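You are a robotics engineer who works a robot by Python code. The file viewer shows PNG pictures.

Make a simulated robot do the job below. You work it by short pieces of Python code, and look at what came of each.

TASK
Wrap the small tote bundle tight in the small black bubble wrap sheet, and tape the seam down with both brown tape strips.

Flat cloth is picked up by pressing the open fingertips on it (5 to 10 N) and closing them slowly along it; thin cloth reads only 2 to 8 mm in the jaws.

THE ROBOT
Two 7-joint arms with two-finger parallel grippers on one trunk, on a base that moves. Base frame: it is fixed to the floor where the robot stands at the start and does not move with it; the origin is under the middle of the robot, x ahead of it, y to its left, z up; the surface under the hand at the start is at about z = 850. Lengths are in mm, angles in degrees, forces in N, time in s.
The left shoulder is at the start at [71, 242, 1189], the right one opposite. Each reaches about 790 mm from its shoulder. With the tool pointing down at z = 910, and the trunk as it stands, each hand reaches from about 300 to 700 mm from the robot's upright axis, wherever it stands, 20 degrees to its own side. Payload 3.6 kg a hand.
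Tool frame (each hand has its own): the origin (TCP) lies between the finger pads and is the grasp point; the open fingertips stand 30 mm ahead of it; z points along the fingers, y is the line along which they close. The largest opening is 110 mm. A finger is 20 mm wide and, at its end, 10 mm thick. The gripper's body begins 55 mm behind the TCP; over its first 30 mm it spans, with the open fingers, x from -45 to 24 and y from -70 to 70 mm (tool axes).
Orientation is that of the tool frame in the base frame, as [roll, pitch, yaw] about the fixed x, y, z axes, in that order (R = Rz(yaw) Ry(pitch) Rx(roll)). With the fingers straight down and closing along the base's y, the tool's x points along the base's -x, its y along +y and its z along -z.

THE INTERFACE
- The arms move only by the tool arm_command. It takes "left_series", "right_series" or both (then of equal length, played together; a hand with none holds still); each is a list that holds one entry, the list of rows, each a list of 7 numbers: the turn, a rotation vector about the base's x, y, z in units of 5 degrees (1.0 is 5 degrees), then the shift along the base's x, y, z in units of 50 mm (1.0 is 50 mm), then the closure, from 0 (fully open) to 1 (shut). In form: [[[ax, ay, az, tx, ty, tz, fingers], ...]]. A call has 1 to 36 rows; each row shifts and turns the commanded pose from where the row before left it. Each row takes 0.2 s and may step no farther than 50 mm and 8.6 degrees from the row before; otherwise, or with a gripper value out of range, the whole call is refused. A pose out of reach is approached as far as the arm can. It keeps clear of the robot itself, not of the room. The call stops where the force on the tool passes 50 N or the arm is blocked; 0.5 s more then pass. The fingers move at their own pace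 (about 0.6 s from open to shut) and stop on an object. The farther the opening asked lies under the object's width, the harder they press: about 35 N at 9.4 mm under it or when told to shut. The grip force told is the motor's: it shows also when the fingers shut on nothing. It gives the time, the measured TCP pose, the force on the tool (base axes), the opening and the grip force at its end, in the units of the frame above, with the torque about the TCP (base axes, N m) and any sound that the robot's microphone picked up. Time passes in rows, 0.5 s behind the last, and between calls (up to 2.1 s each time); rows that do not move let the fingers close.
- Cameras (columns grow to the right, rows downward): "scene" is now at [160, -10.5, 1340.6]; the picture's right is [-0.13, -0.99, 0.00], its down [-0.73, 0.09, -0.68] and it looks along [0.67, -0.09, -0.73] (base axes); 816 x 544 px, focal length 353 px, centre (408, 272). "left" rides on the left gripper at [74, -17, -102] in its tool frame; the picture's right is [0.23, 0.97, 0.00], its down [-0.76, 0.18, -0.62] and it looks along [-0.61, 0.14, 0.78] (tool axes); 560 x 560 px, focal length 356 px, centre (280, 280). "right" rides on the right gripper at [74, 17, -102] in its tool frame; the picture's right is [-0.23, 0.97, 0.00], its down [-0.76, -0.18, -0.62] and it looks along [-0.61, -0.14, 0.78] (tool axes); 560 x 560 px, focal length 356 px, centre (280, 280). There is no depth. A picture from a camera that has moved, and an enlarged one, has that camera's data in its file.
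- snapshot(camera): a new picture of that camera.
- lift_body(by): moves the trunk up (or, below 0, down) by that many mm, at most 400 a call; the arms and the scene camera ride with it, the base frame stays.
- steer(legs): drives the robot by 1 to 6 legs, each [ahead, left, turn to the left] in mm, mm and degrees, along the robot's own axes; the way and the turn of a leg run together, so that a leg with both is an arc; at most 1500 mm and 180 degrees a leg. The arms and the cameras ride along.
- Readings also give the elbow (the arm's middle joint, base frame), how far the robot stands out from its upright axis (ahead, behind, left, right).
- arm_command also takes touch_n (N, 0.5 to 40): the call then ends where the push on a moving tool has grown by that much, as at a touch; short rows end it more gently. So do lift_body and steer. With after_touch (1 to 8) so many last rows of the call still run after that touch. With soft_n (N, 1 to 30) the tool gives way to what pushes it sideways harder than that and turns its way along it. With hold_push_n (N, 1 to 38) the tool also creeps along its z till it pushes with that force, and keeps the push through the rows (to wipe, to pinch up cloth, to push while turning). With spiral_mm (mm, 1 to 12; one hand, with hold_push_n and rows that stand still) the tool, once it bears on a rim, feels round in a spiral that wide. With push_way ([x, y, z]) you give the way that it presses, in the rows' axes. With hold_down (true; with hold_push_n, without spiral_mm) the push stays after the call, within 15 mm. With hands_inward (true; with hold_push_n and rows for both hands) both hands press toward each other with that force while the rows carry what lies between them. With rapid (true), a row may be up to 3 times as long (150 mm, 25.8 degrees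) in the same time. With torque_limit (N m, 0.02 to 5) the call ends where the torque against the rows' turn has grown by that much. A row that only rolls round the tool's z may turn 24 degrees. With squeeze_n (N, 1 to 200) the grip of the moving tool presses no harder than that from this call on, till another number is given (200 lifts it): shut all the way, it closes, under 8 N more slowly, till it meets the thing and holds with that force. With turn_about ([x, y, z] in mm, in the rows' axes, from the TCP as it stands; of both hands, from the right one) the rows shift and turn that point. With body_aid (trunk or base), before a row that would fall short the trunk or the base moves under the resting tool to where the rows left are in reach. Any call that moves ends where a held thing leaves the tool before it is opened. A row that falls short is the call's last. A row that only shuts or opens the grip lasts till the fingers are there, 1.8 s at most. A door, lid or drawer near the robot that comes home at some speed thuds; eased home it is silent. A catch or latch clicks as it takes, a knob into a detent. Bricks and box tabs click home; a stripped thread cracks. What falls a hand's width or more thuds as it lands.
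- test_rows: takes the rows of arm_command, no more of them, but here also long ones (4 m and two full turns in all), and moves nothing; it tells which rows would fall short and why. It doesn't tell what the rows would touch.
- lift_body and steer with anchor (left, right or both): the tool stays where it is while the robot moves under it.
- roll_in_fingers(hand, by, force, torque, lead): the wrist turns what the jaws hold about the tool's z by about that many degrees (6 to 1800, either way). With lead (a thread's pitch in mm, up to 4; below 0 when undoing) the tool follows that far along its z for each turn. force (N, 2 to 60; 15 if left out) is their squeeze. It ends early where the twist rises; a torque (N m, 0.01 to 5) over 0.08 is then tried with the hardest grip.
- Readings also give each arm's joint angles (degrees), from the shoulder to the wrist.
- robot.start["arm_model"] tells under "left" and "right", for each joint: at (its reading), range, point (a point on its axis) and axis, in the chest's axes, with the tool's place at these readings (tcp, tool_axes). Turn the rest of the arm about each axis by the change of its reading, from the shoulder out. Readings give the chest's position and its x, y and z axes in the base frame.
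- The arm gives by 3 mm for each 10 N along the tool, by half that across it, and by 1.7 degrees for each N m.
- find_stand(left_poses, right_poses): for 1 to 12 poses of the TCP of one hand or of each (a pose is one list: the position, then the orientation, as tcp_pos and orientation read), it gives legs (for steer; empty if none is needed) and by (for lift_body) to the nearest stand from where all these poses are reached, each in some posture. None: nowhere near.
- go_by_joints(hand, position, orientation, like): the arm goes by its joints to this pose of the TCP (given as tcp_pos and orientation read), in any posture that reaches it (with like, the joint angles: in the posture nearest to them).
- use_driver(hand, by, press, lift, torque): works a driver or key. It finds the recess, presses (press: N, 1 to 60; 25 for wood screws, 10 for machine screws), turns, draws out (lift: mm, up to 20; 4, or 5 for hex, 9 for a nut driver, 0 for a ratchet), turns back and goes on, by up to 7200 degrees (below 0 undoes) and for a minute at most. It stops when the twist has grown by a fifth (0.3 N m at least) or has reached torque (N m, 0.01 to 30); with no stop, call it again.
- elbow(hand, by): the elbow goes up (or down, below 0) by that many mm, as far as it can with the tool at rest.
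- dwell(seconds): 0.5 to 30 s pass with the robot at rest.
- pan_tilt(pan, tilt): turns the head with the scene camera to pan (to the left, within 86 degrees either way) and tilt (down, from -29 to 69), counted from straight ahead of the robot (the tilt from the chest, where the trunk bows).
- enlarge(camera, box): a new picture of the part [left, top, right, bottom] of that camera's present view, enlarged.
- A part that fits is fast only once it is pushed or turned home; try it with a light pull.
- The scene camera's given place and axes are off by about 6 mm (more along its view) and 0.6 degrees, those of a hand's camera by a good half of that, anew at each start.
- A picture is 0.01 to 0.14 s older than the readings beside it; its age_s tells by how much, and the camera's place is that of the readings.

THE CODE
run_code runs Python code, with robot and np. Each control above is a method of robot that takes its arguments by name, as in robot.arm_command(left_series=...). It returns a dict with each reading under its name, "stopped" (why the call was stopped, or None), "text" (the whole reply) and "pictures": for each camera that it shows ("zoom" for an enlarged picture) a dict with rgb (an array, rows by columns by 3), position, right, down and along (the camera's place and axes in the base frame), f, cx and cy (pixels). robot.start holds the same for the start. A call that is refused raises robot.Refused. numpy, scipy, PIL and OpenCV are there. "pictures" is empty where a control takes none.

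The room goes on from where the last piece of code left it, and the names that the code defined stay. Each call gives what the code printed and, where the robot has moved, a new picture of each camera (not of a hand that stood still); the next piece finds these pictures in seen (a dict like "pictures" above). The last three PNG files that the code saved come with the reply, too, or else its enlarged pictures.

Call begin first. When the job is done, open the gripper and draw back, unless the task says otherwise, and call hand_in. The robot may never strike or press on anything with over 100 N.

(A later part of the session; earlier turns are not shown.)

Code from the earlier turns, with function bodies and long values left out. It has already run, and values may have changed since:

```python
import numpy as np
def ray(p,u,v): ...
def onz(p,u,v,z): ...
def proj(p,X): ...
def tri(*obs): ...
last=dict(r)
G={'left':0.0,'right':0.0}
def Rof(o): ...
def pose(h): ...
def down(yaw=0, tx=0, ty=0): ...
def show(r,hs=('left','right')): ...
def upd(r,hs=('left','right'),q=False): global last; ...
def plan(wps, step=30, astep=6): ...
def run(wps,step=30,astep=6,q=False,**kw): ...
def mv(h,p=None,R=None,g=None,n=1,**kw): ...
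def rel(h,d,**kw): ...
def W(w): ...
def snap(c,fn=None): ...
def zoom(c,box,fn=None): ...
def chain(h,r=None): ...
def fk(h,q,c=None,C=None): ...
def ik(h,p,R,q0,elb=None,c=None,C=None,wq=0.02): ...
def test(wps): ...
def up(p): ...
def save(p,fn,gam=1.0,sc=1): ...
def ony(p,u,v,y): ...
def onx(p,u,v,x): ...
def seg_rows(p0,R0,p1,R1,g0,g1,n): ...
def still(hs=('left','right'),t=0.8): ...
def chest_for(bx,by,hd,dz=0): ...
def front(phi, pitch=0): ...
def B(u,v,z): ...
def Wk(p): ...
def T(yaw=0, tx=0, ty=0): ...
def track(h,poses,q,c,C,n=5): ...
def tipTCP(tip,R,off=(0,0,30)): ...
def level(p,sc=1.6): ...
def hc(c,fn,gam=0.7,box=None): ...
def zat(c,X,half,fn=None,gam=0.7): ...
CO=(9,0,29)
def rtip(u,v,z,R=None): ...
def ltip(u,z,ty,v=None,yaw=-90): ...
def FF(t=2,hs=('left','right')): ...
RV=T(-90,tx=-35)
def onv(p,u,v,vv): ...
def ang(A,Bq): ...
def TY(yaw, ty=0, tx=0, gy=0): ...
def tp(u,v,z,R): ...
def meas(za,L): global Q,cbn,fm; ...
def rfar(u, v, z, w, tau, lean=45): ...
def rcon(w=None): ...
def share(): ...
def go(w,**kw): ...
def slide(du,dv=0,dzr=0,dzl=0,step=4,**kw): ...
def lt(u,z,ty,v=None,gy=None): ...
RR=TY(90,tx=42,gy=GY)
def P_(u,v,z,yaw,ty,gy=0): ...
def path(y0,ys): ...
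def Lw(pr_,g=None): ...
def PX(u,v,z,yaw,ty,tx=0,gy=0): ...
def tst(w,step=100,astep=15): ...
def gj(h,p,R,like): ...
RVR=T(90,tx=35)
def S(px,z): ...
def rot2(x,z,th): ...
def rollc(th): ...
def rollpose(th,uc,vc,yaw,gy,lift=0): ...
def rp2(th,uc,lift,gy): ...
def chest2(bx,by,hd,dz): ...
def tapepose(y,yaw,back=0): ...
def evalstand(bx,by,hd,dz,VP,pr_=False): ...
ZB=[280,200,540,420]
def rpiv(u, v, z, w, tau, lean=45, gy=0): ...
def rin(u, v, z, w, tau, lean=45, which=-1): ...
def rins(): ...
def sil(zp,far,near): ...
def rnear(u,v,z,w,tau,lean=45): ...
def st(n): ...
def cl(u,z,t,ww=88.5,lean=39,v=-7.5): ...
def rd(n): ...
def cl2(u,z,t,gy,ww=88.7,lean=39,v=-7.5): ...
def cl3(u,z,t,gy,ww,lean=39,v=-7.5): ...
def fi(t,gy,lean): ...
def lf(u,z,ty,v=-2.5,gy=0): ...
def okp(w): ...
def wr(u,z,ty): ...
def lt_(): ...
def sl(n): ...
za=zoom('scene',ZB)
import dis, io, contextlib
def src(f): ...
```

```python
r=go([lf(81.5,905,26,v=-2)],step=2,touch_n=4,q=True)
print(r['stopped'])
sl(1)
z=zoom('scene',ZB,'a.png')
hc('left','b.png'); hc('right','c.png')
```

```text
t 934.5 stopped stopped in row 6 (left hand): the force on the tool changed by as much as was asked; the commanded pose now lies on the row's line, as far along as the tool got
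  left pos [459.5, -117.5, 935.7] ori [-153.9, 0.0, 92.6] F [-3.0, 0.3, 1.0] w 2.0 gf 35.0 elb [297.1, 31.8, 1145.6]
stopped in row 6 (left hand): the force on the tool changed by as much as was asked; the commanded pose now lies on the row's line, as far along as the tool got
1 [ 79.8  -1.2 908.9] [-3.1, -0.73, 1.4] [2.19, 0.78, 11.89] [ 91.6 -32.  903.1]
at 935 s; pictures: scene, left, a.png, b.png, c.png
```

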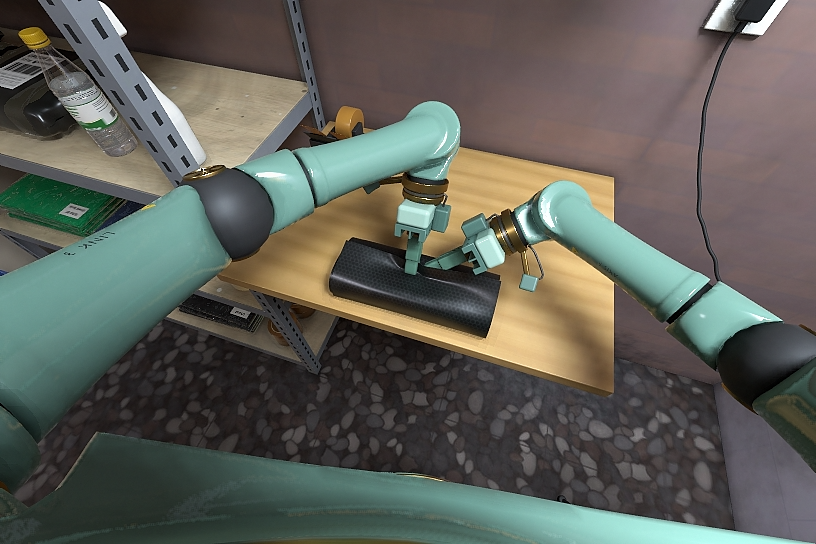

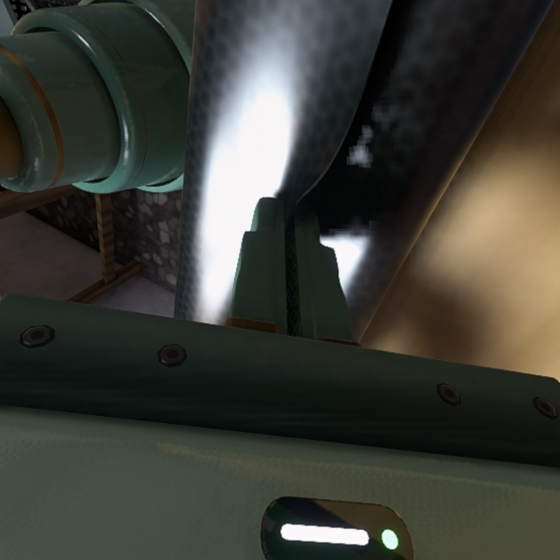

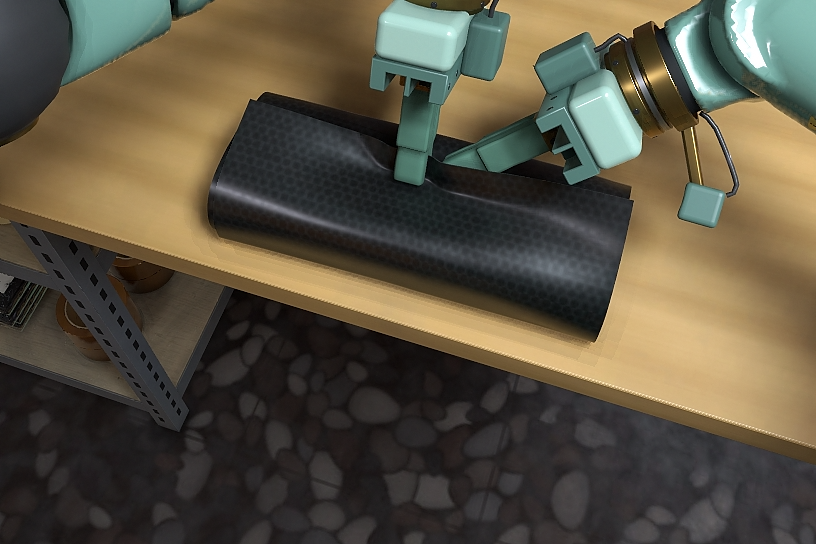

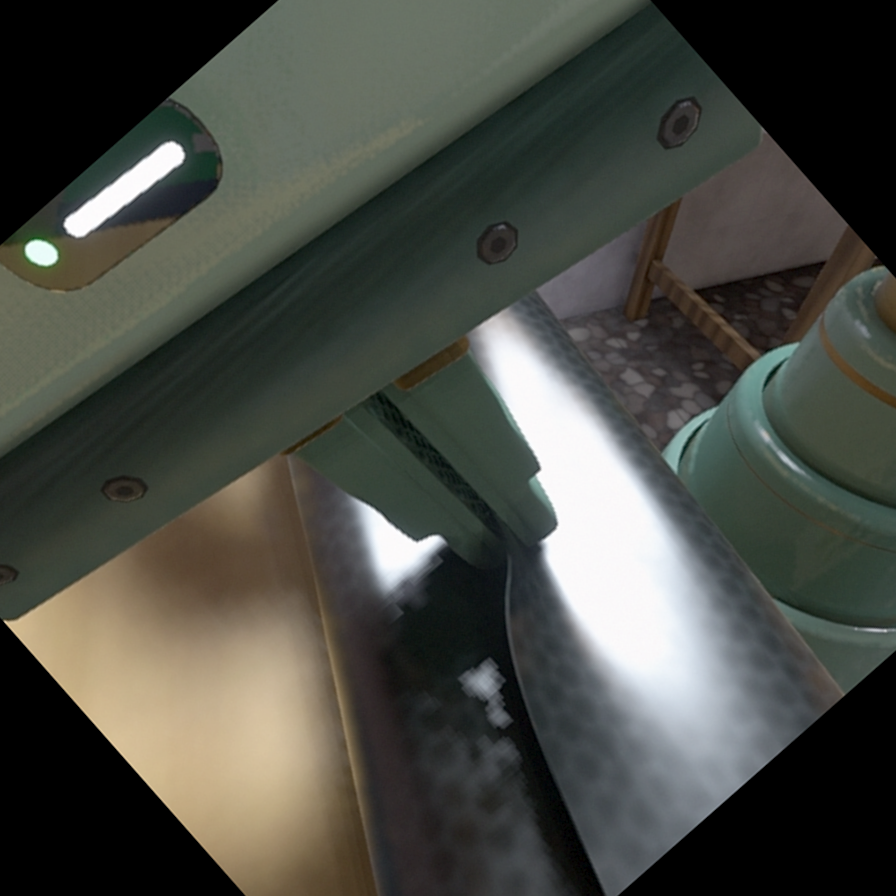

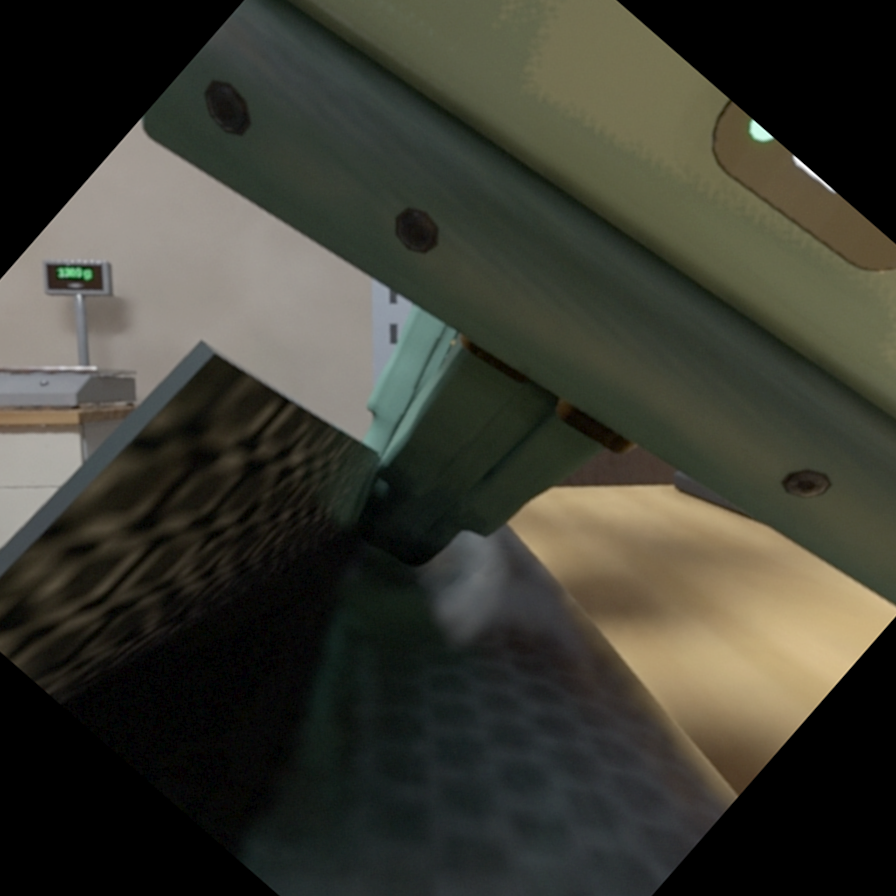

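```python
def hpush(h,n,way=(0,0,-1),rows=4,hold=True):
    kw={h+'_series':[[[0,0,0,0,0,0,G[h]]]*rows]}
    r=robot.arm_command(hold_push_n=n,push_way=list(way),hold_down=hold,**kw)
    upd(r,q=True); return r
print(G)
r=hpush('left',9)
print(r['stopped'])
sl(1)
print([k for k in last if 'press' in k])
z=zoom('scene',ZB,'a.png')
```

```text
{'left': 1.0, 'right': 1.0}
None
1 [ 80.   -1.3 908.3] [-4.94, -0.89, 8.87] [2.6, 0.7, 11.08] [ 91.4 -33.7 903.2]
['left_still pressing with', 'right_still pressing with']
at 937 s; pictures: scene, a.png
```

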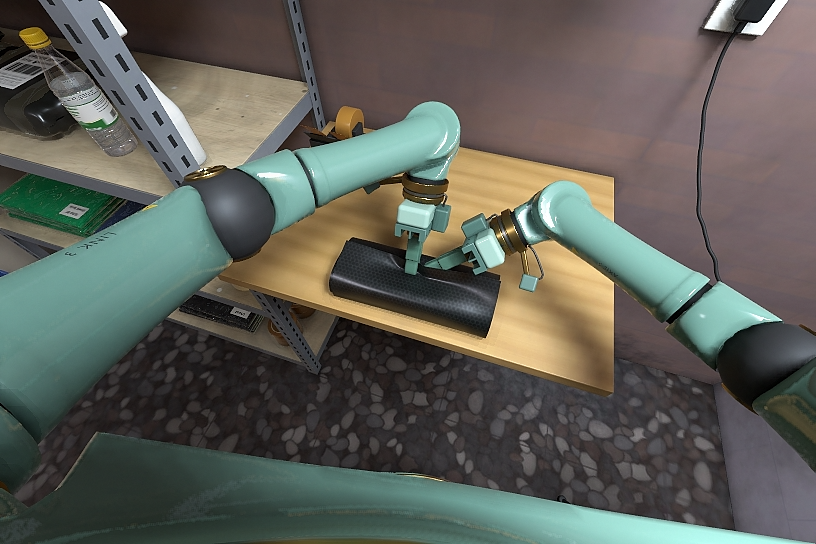

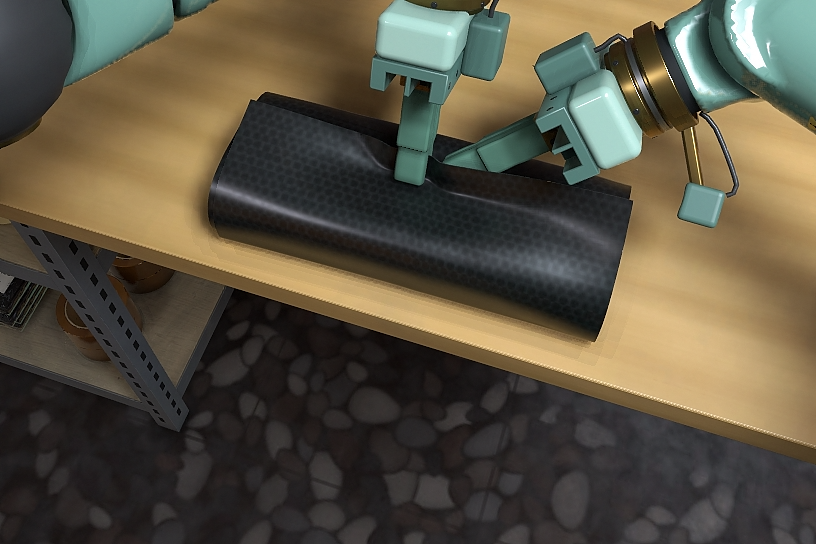

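```python
def Rw(pr,g=None):
    d={'right':(pr[0],pr[1],g)}
    return d
print(lf(80,910,26))
print(rfar(92,-34,906,0,30,50))
```

```text
{'left': (array([ 459.5, -118.7,  937. ]), Rotation.from_matrix(array([[-0. ,  0.9, -0.4],
                            [ 1. ,  0. , -0. ],
                            [ 0. , -0.4, -0.9]])), None)}
(array([ 466.1, -166.4,  932.1]), Rotation.from_matrix(array([[-0.4, -0.9, -0.4],
                            [-0.7, -0. ,  0.8],
                            [-0.7,  0.5, -0.6]])), 1.0)
at 937 s; pictures: none, as the robot has not moved
```

```python
def Rw(pr,g=None): return {'right':(pr[0],pr[1],g)}
r=go([Rw(rfar(92,-34,907,0,30,50)),Rw(rfar(110,-42,915,0,30,50)),Rw(rfar(125,-60,940,0,30,50))],step=5,q=True)
sl(1)
z=zoom('scene',ZB,'a.png')
hc('right','c.png')
```

```text
1 [ 81.7  -1.4 907.7] [-2.26, -0.65, 8.8] [-0.22, 0.32, 0.08] [125.5 -60.4 935.3]
at 942 s; pictures: scene, right, a.png, c.png
```

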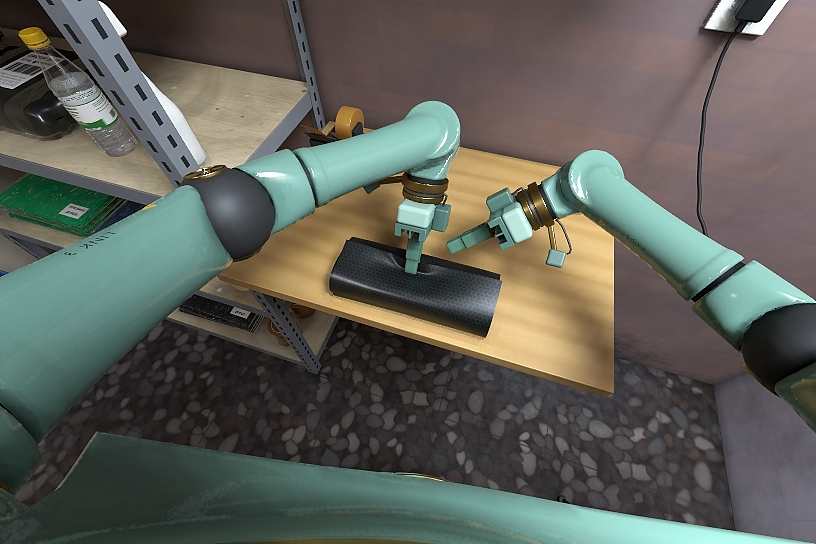

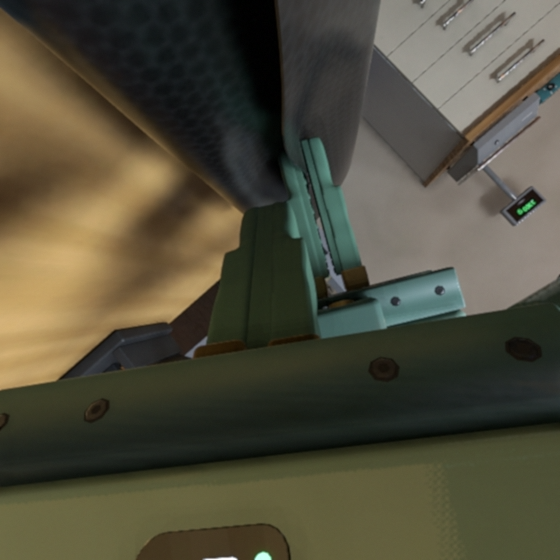

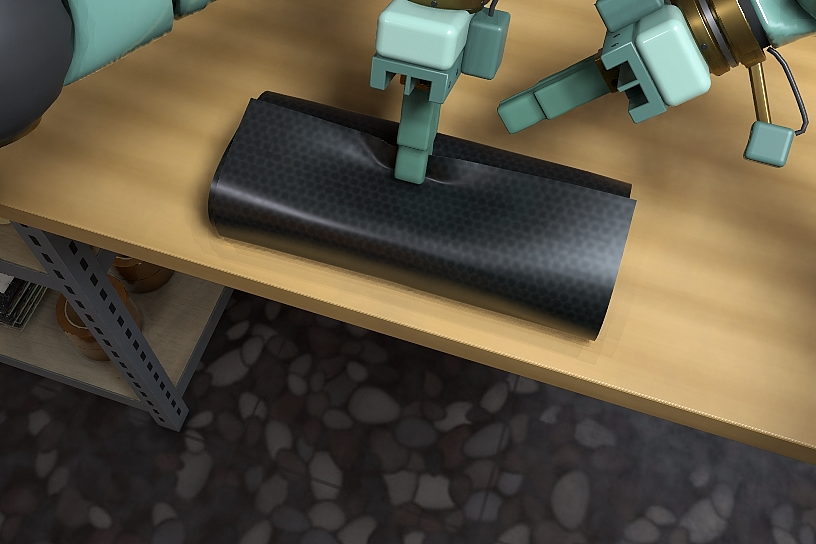

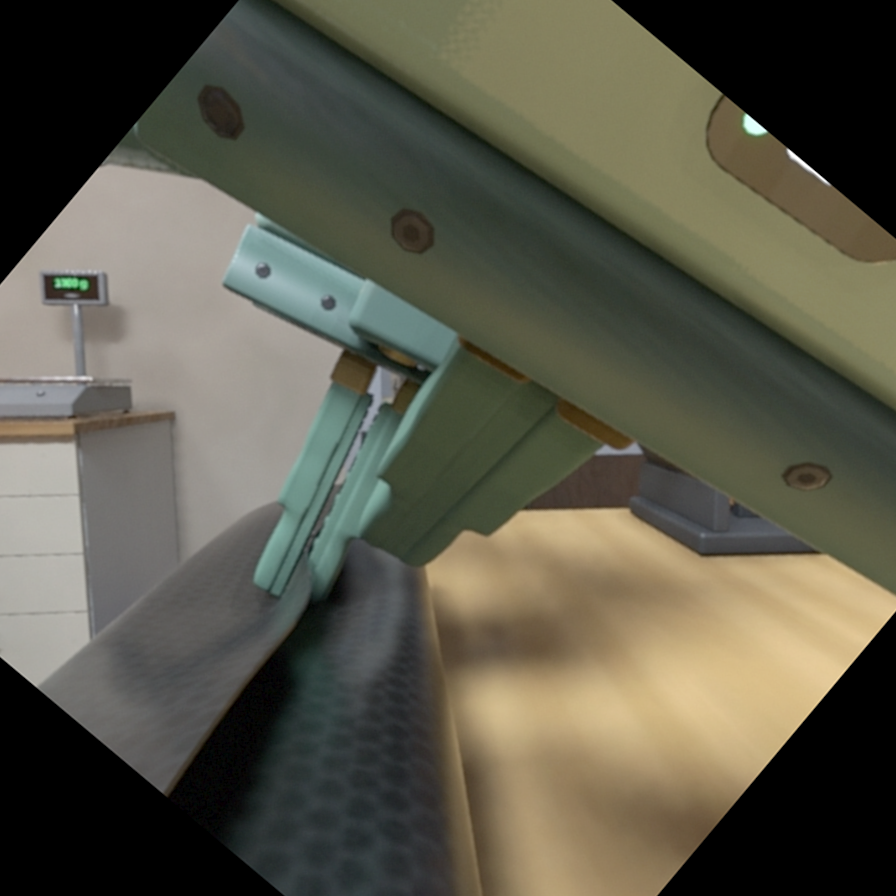

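```python
print(RVR.as_euler('xyz',degrees=True), RR.as_euler('xyz',degrees=True), pose('right')[1].as_euler('xyz',degrees=True))
w=[Rw(rfar(120,-170,975,0,30,50)),{'right':(B(74,-275,960),RVR,None)},{'right':(B(74,-275,915),RVR,None)}]
print(tst(w))
```

```text
[180.   35.  -87.7] [180.   42.  -90.3] [ 138.1   40.9 -118.3]
6 every row is in reach
0 2; 1 5; 2 6; 
None
at 942 s; pictures: scene
```

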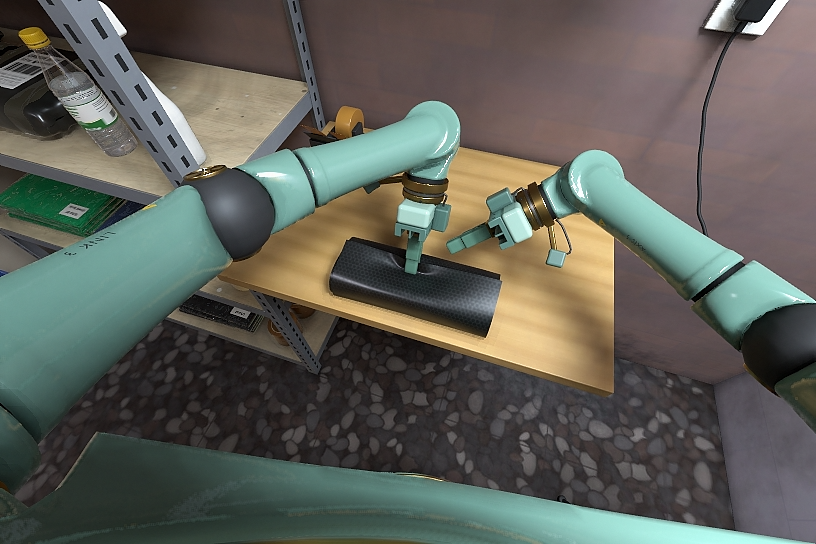

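```python
w=[Rw(rfar(120,-170,975,0,30,50)),{'right':(B(74,-275,960),RVR,0.0)},{'right':(B(74,-275,915),RVR,0.0)}]
r=go(w,q=True)
sl(1)
hc('right','c.png',0.6,[140,140,400,400])
```

```text
1 [ 82.1  -1.3 907.7] [-1.61, -0.2, 9.12] [0.12, 0.36, 0.29] [ 134.  -265.7  882.7]
at 945 s; pictures: scene, right, c.png
```

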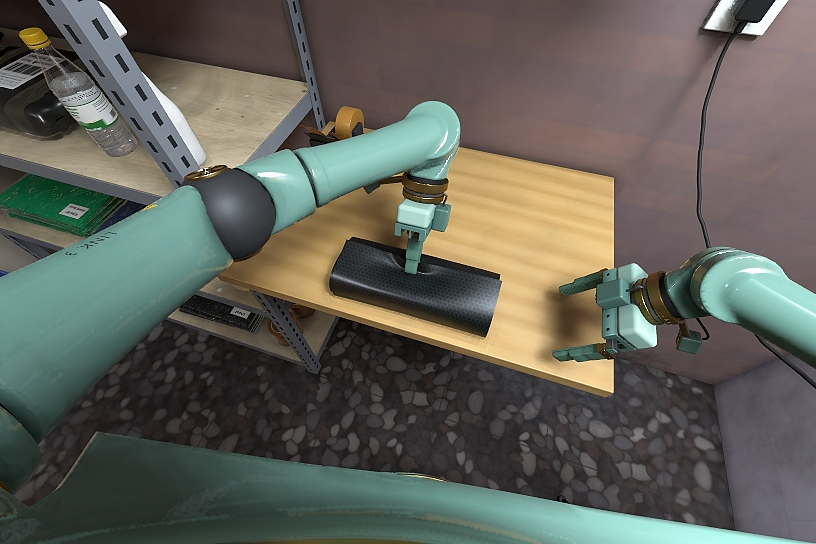

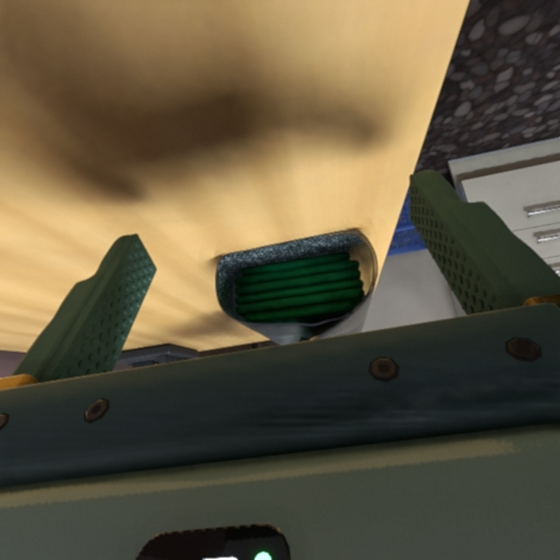

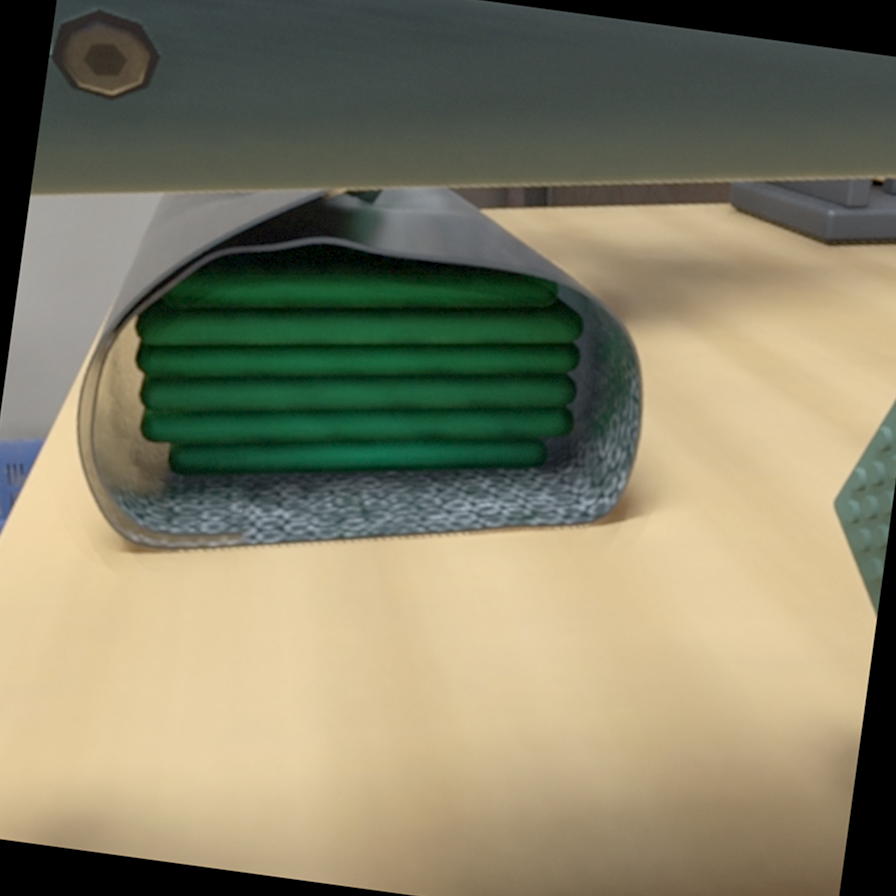

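```python
RH=TY(90,tx=46)
print(CO)
w=[{'right':(B(74,-275,965),RVR,1.0)},Rw(rtip(78,-90,955,RH)),Rw(rtip(78,-32,928,RH))]
r=go(w,q=True)
sl(1)
z=zoom('scene',ZB,'a.png')
hc('right','c.png')
```

```text
(9, 0, 29)
Traceback (most recent call last):
  File "code190", line 5, in <module>
    r=go(w,q=True)
  File "code90", line 3, in go
    if not test(w): raise RuntimeError('rows would fall short')
           ~~~~^^^
  File "code9", line 3, in test
    rows=plan(wps,step=200,astep=30)
  File "code5", line 34, in plan
    n=max(n,int(np.ceil(np.linalg.norm(p-cur[h][0])/w.get('step',step)-1e-6)),int(np.ceil(np.degrees((R*cur[h][1].inv()).magnitude())/astep-1e-6)))
                                                                                                      ~^~~~~~~~~~~~~~~~
TypeError: unsupported operand type(s) for *: 'float' and 'scipy.spatial.transform._rotation.Rotation'
at 945 s; pictures: none, as the robot has not moved
```

```python
def rt(u,v,z,R=None,g=None):
    R=RH if R is None else R
    return {'right':(rtip(u,v,z,R),R,g)}
def rc():
    p,R=pose('right'); return Wk(p+R.apply(CO))
print(rt(78,-32,928))
w=[{'right':(B(74,-275,965),RVR,1.0)},rt(78,-90,955),rt(78,-32,928)]
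r=go(w,q=True)
sl(1); print(rc())
z=zoom('scene',ZB,'a.png')
hc('right','c.png')
```

```text
{'right': (array([ 446.1, -163.4,  954.6]), Rotation.from_matrix(array([[ 0. , -1. , -0. ],
                            [-0.7, -0. ,  0.7],
                            [-0.7,  0. , -0.7]])), None)}
1 [ 82.3  -1.3 907.7] [-1.83, 0.22, 8.81] [0.01, -0.17, 0.03] [ 86.4 -31.4 930.6]
[ 78.3 -31.4 930.6]
at 949 s; pictures: scene, right, a.png, c.png
```

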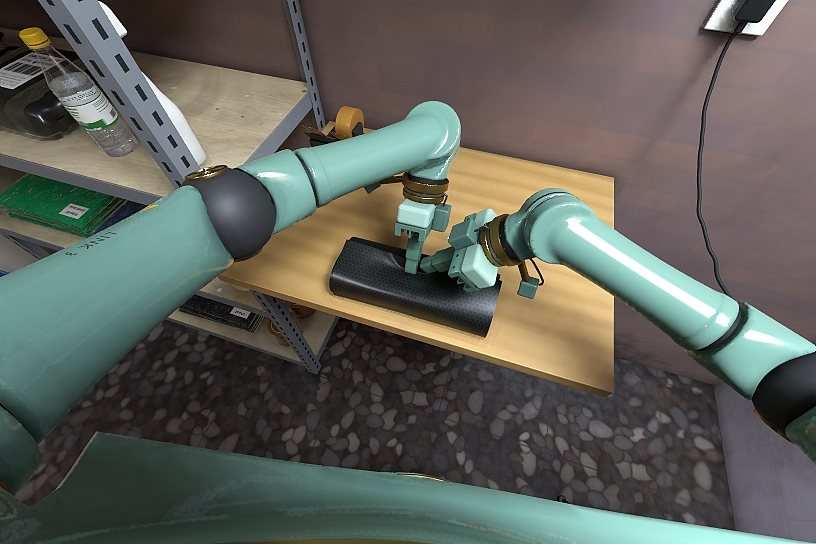

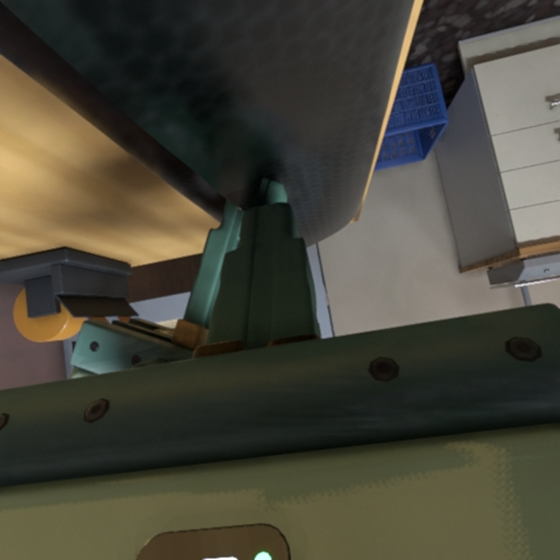

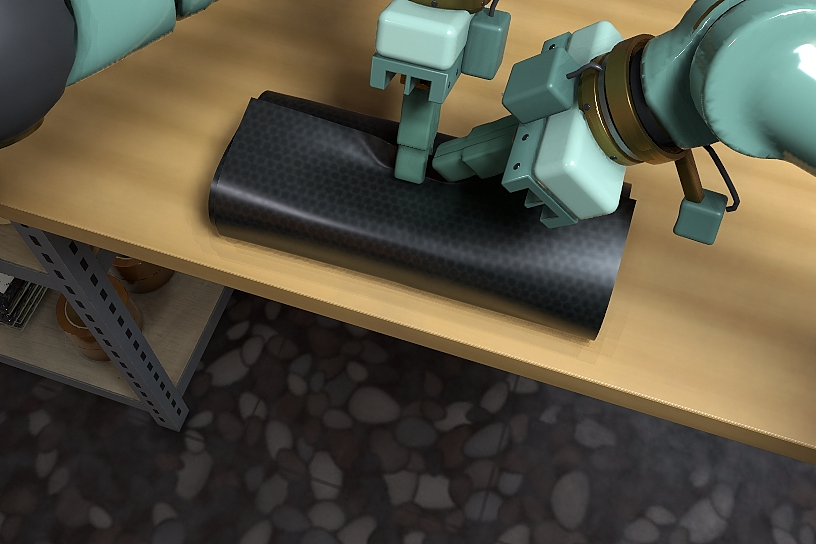

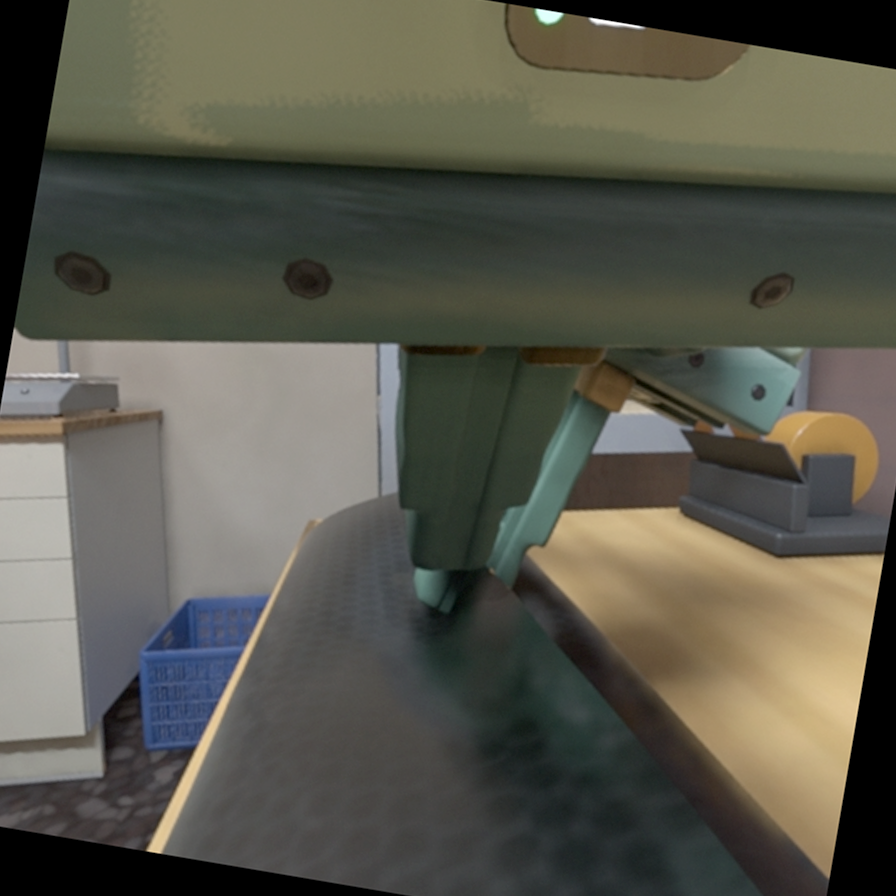

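```python
r=go([rt(79,-29,918),rt(79.5,-29,903)],step=3,touch_n=7,q=True)
print(r['stopped'])
sl(1); print(rc())
z=zoom('scene',ZB,'a.png')
hc('right','c.png')
```

```text
t 951.8 stopped stopped in row 11 (right hand): the force on the tool changed by as much as was asked; the commanded pose now lies on the row's line, as far along as the tool got
  right pos [449.2, -160.7, 934.1] ori [-179.6, 46.3, -87.6] F [-0.4, 0.5, 3.1] w 0.1 gf 27.1 elb [332.0, -560.8, 1055.4]
stopped in row 11 (right hand): the force on the tool changed by as much as was asked; the commanded pose now lies on the row's line, as far along as the tool got
1 [ 81.6  -0.5 908. ] [-1.84, 0.21, 9.44] [-0.5, -0.11, 2.82] [ 89.4 -29.5 907.6]
[ 81.4 -29.4 907.6]
at 953 s; pictures: scene, right, a.png, c.png
```

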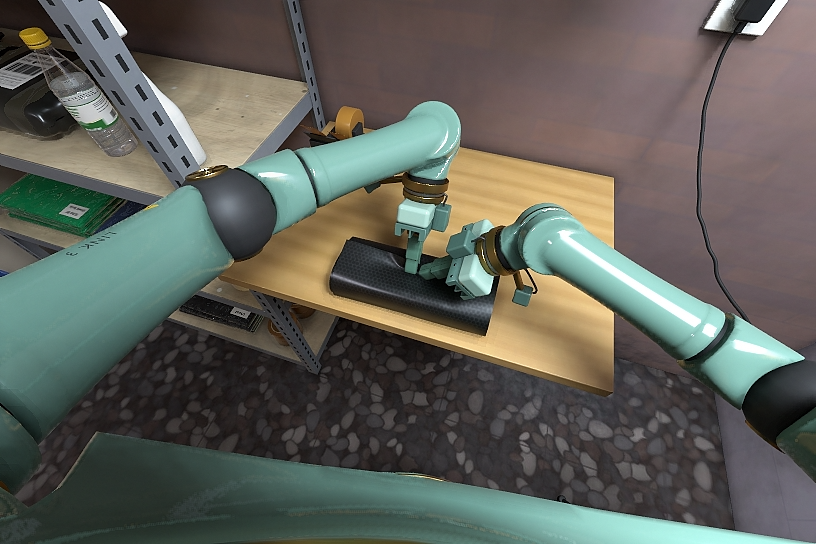

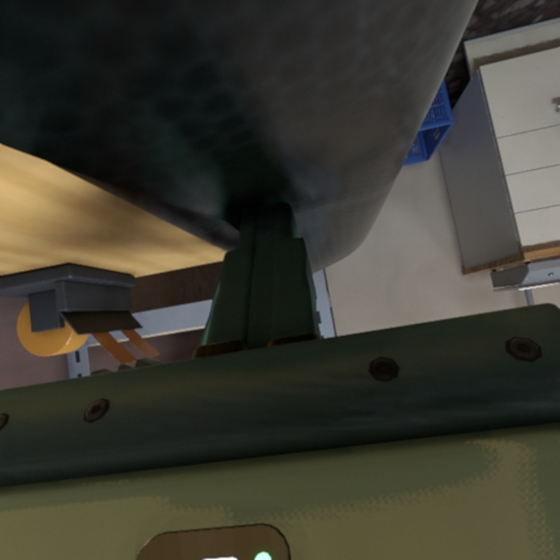

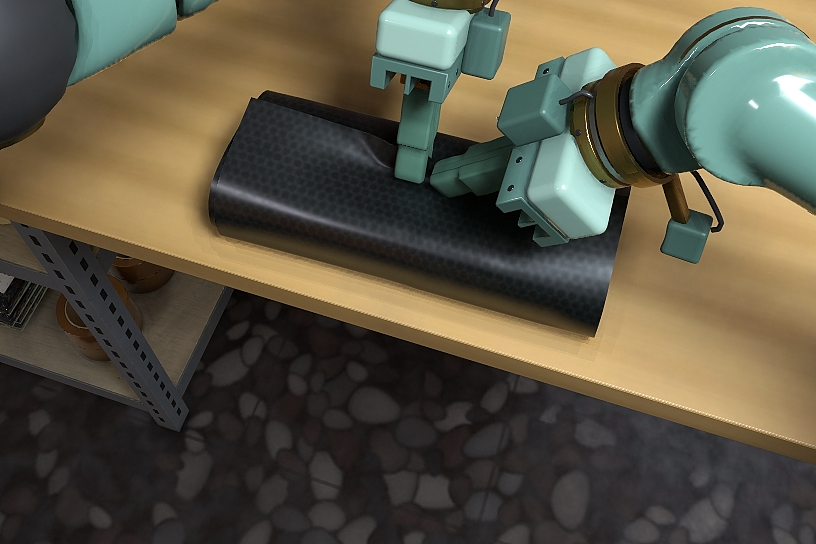

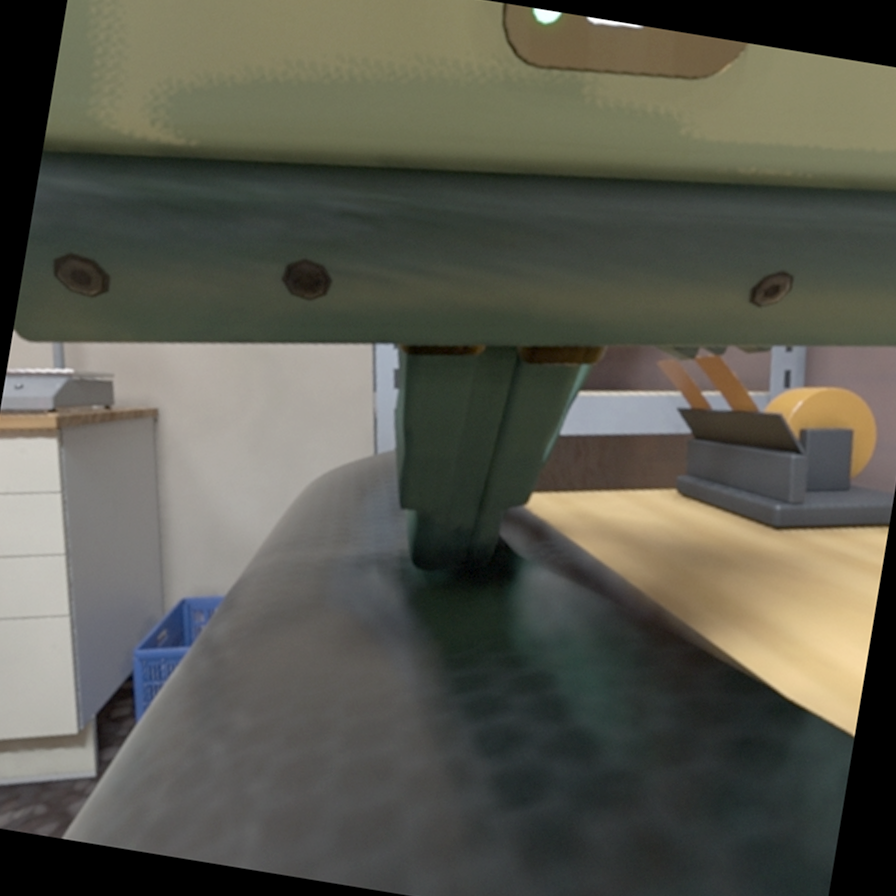

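```python
r=hpush('right',15)
print(r['stopped'])
sl(1); print(rc())
print([(k,last[k]) for k in last if 'press' in k])
z=zoom('scene',ZB,'a.png')
hc('left','b.png')
```

```text
None
1 [ 81.8   0.2 908.9] [-0.52, -0.25, 8.83] [-2.76, -1.15, 14.56] [ 87.  -29.3 905.9]
[ 79.  -29.3 905.8]
[('left_still pressing with', 9), ('right_still pressing with', 15)]
at 955 s; pictures: scene, a.png, b.png
```

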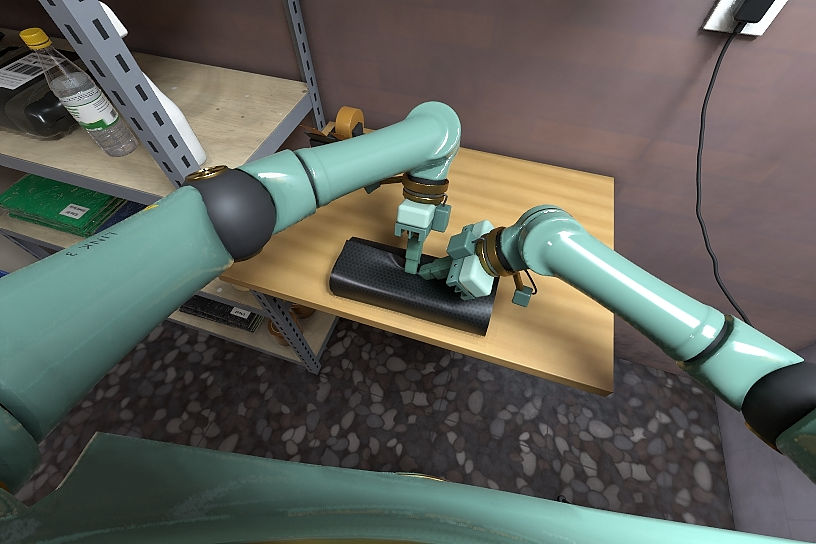

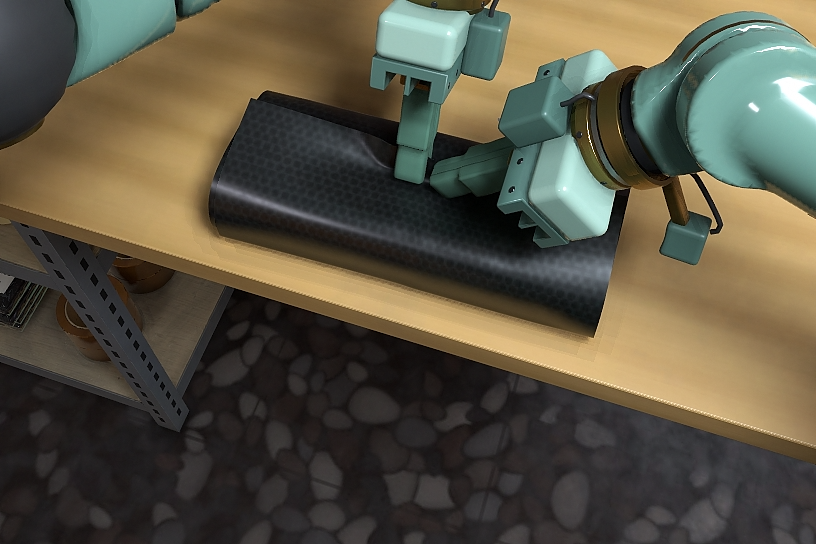

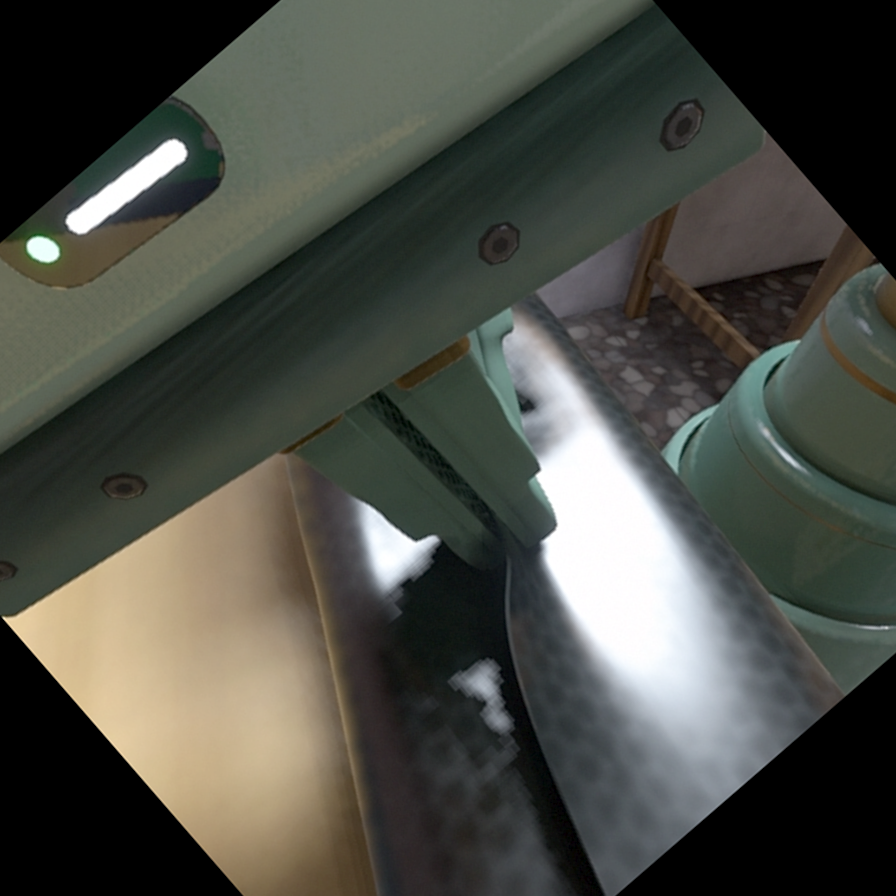

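```python
def lw(u,v,z,ty,g=None,tx=0,yaw=-90,gy=0):
    return Lw(PX(u,v,z,yaw,ty,tx,gy),g)
r=go([lw(82,0.5,913.5,26)],step=2,q=True); sl(0)
r=go([lw(82.5,0.5,914.5,26,W(9))],step=2,q=True); sl(1); print(last['left_grip_width'])
hc('left','b.png')
r=go([lw(92,2,922,30,W(9)),lw(106,6,938,30,W(9))],step=4,q=True); sl(2); print(rc())
z=zoom('scene',ZB,'a.png')
hc('left','c.png')
```

```text
0 [ 80.8  -0.3 908.7] [1.31, -1.32, -3.48] [-2.93, -0.94, 15.55] [ 87.  -28.9 906. ]
1 [ 82.7   0.1 913.4] [-0.02, -0.14, 0.01] [-1.78, -1.76, 15.17] [ 88.1 -29.5 905. ]
8.4
2 [106.4   6.5 938.6] [-0.3, 0.22, -0.21] [-1.77, -1.5, 15.4] [ 87.9 -29.5 904.9]
[ 79.9 -29.5 904.9]
at 962 s; pictures: scene, left, b.png, a.png, c.png
```

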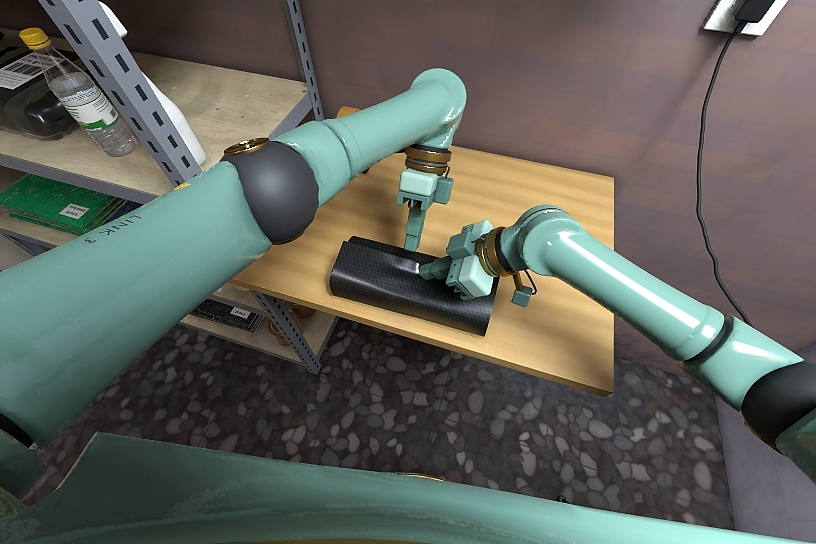

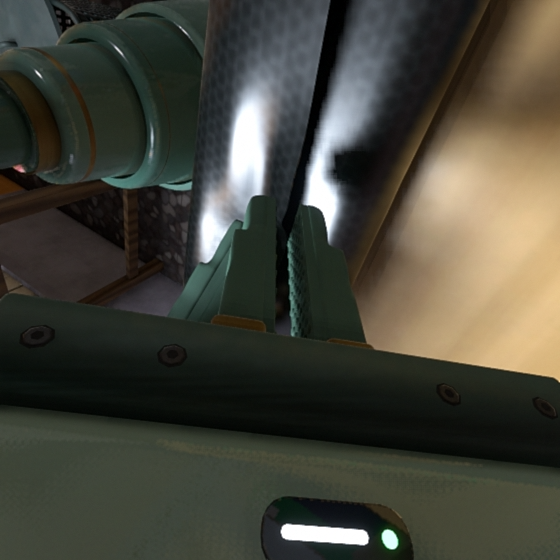

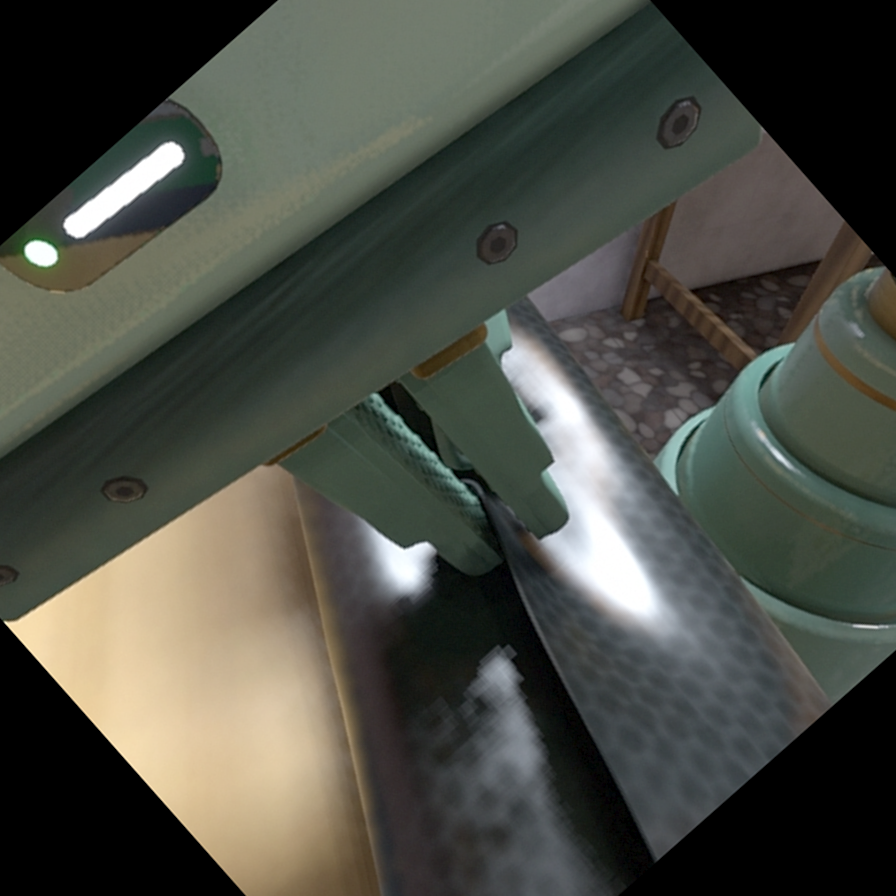

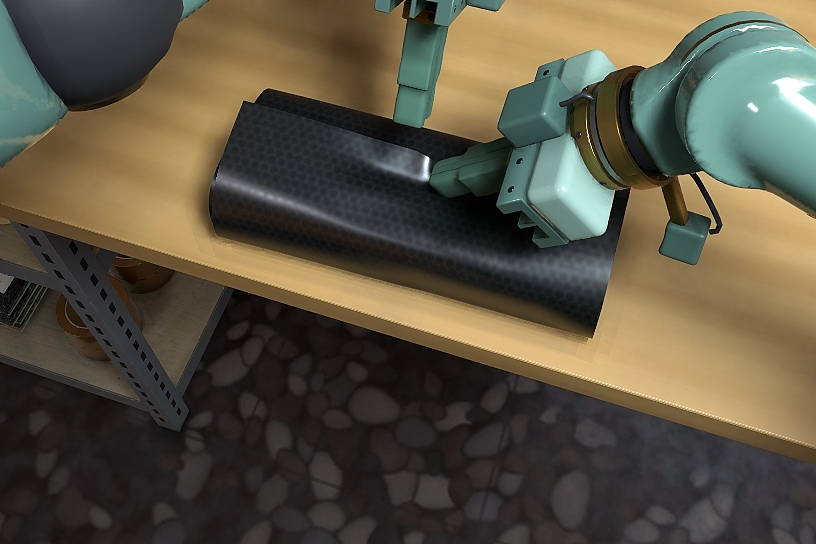

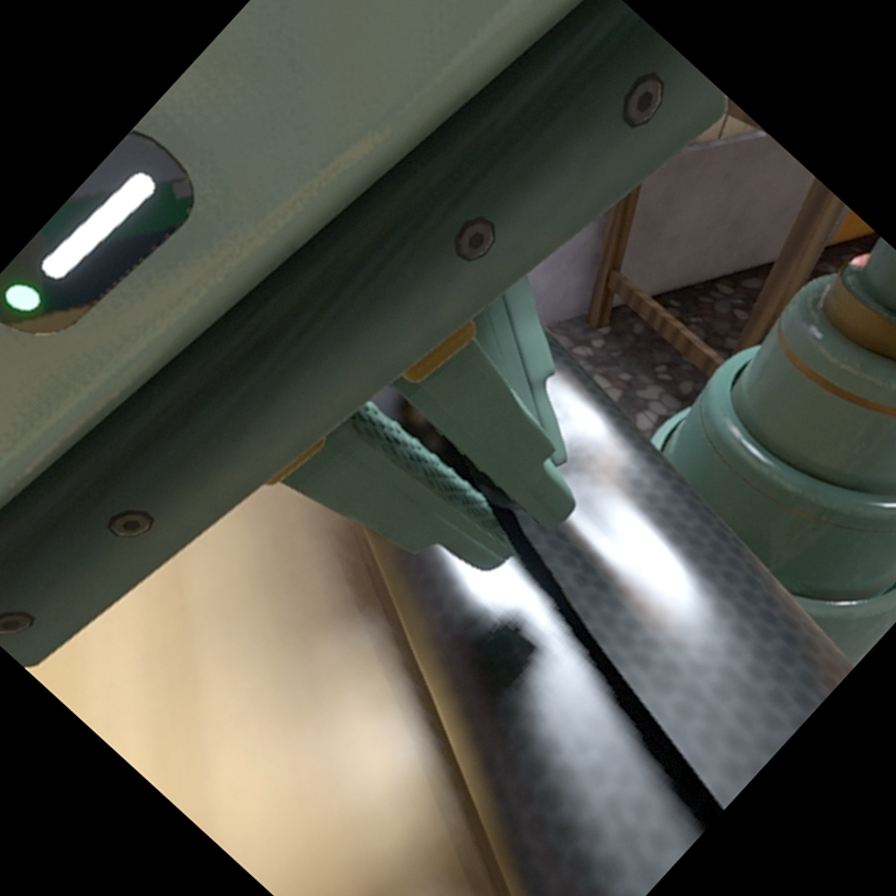

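```python
print(RV.as_euler('xyz',degrees=True), B(74,225,912), last['left_joint angles'], last['left_elbow'])
w=[lw(106,60,975,15,0.0),{'left':(B(74,225,975),RV,0.0)},{'left':(B(74,225,925),RV,0.0)}]
tst(w)
```

```text
[180.   35.   92.4] [431.  107.8 912. ] [77.4, -7.5, -76.5, 27.3, 135.1, -140.7, -10.0] [308.4, -23.9, 1180.8]
6 every row is in reach
0 2; 1 5; 2 6;
at 962 s; pictures: scene
```

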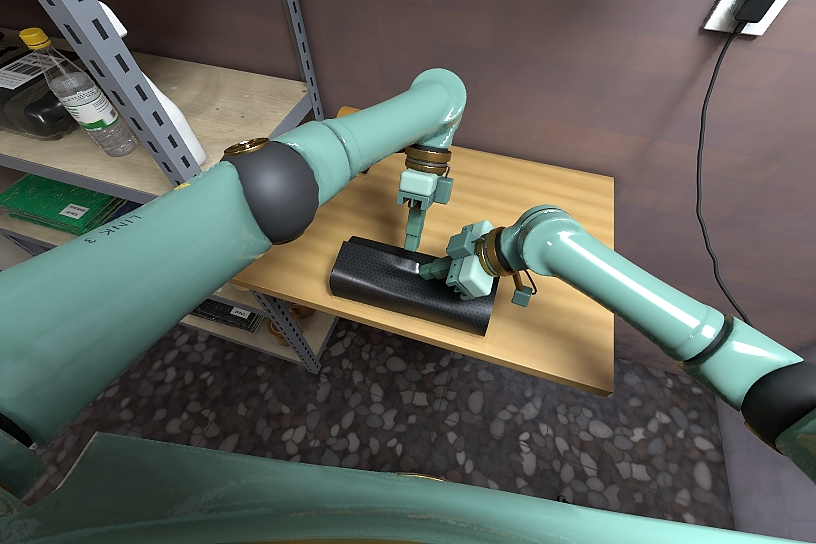

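```python
w=[lw(106,60,975,15,0.0),{'left':(B(74,212,975),RV,0.0)},{'left':(B(74,212,922),RV,0.0)}]
r=go(w,q=True); sl(1); print(last['left_joint angles'], last['left_elbow'])
pe=zoom('left',[140,140,400,400]); save(level(pe),'b.png',0.6)
```

```text
1 [ 72.1 194.4 895.4] [-0.17, -0.09, 0.22] [-1.28, -0.98, 15.21] [ 88.1 -29.5 905. ]
[44.0, 41.0, -38.8, 75.4, 120.4, -105.0, -50.4] [138.9, 205.9, 1086.3]
at 965 s; pictures: scene, left, b.png
```

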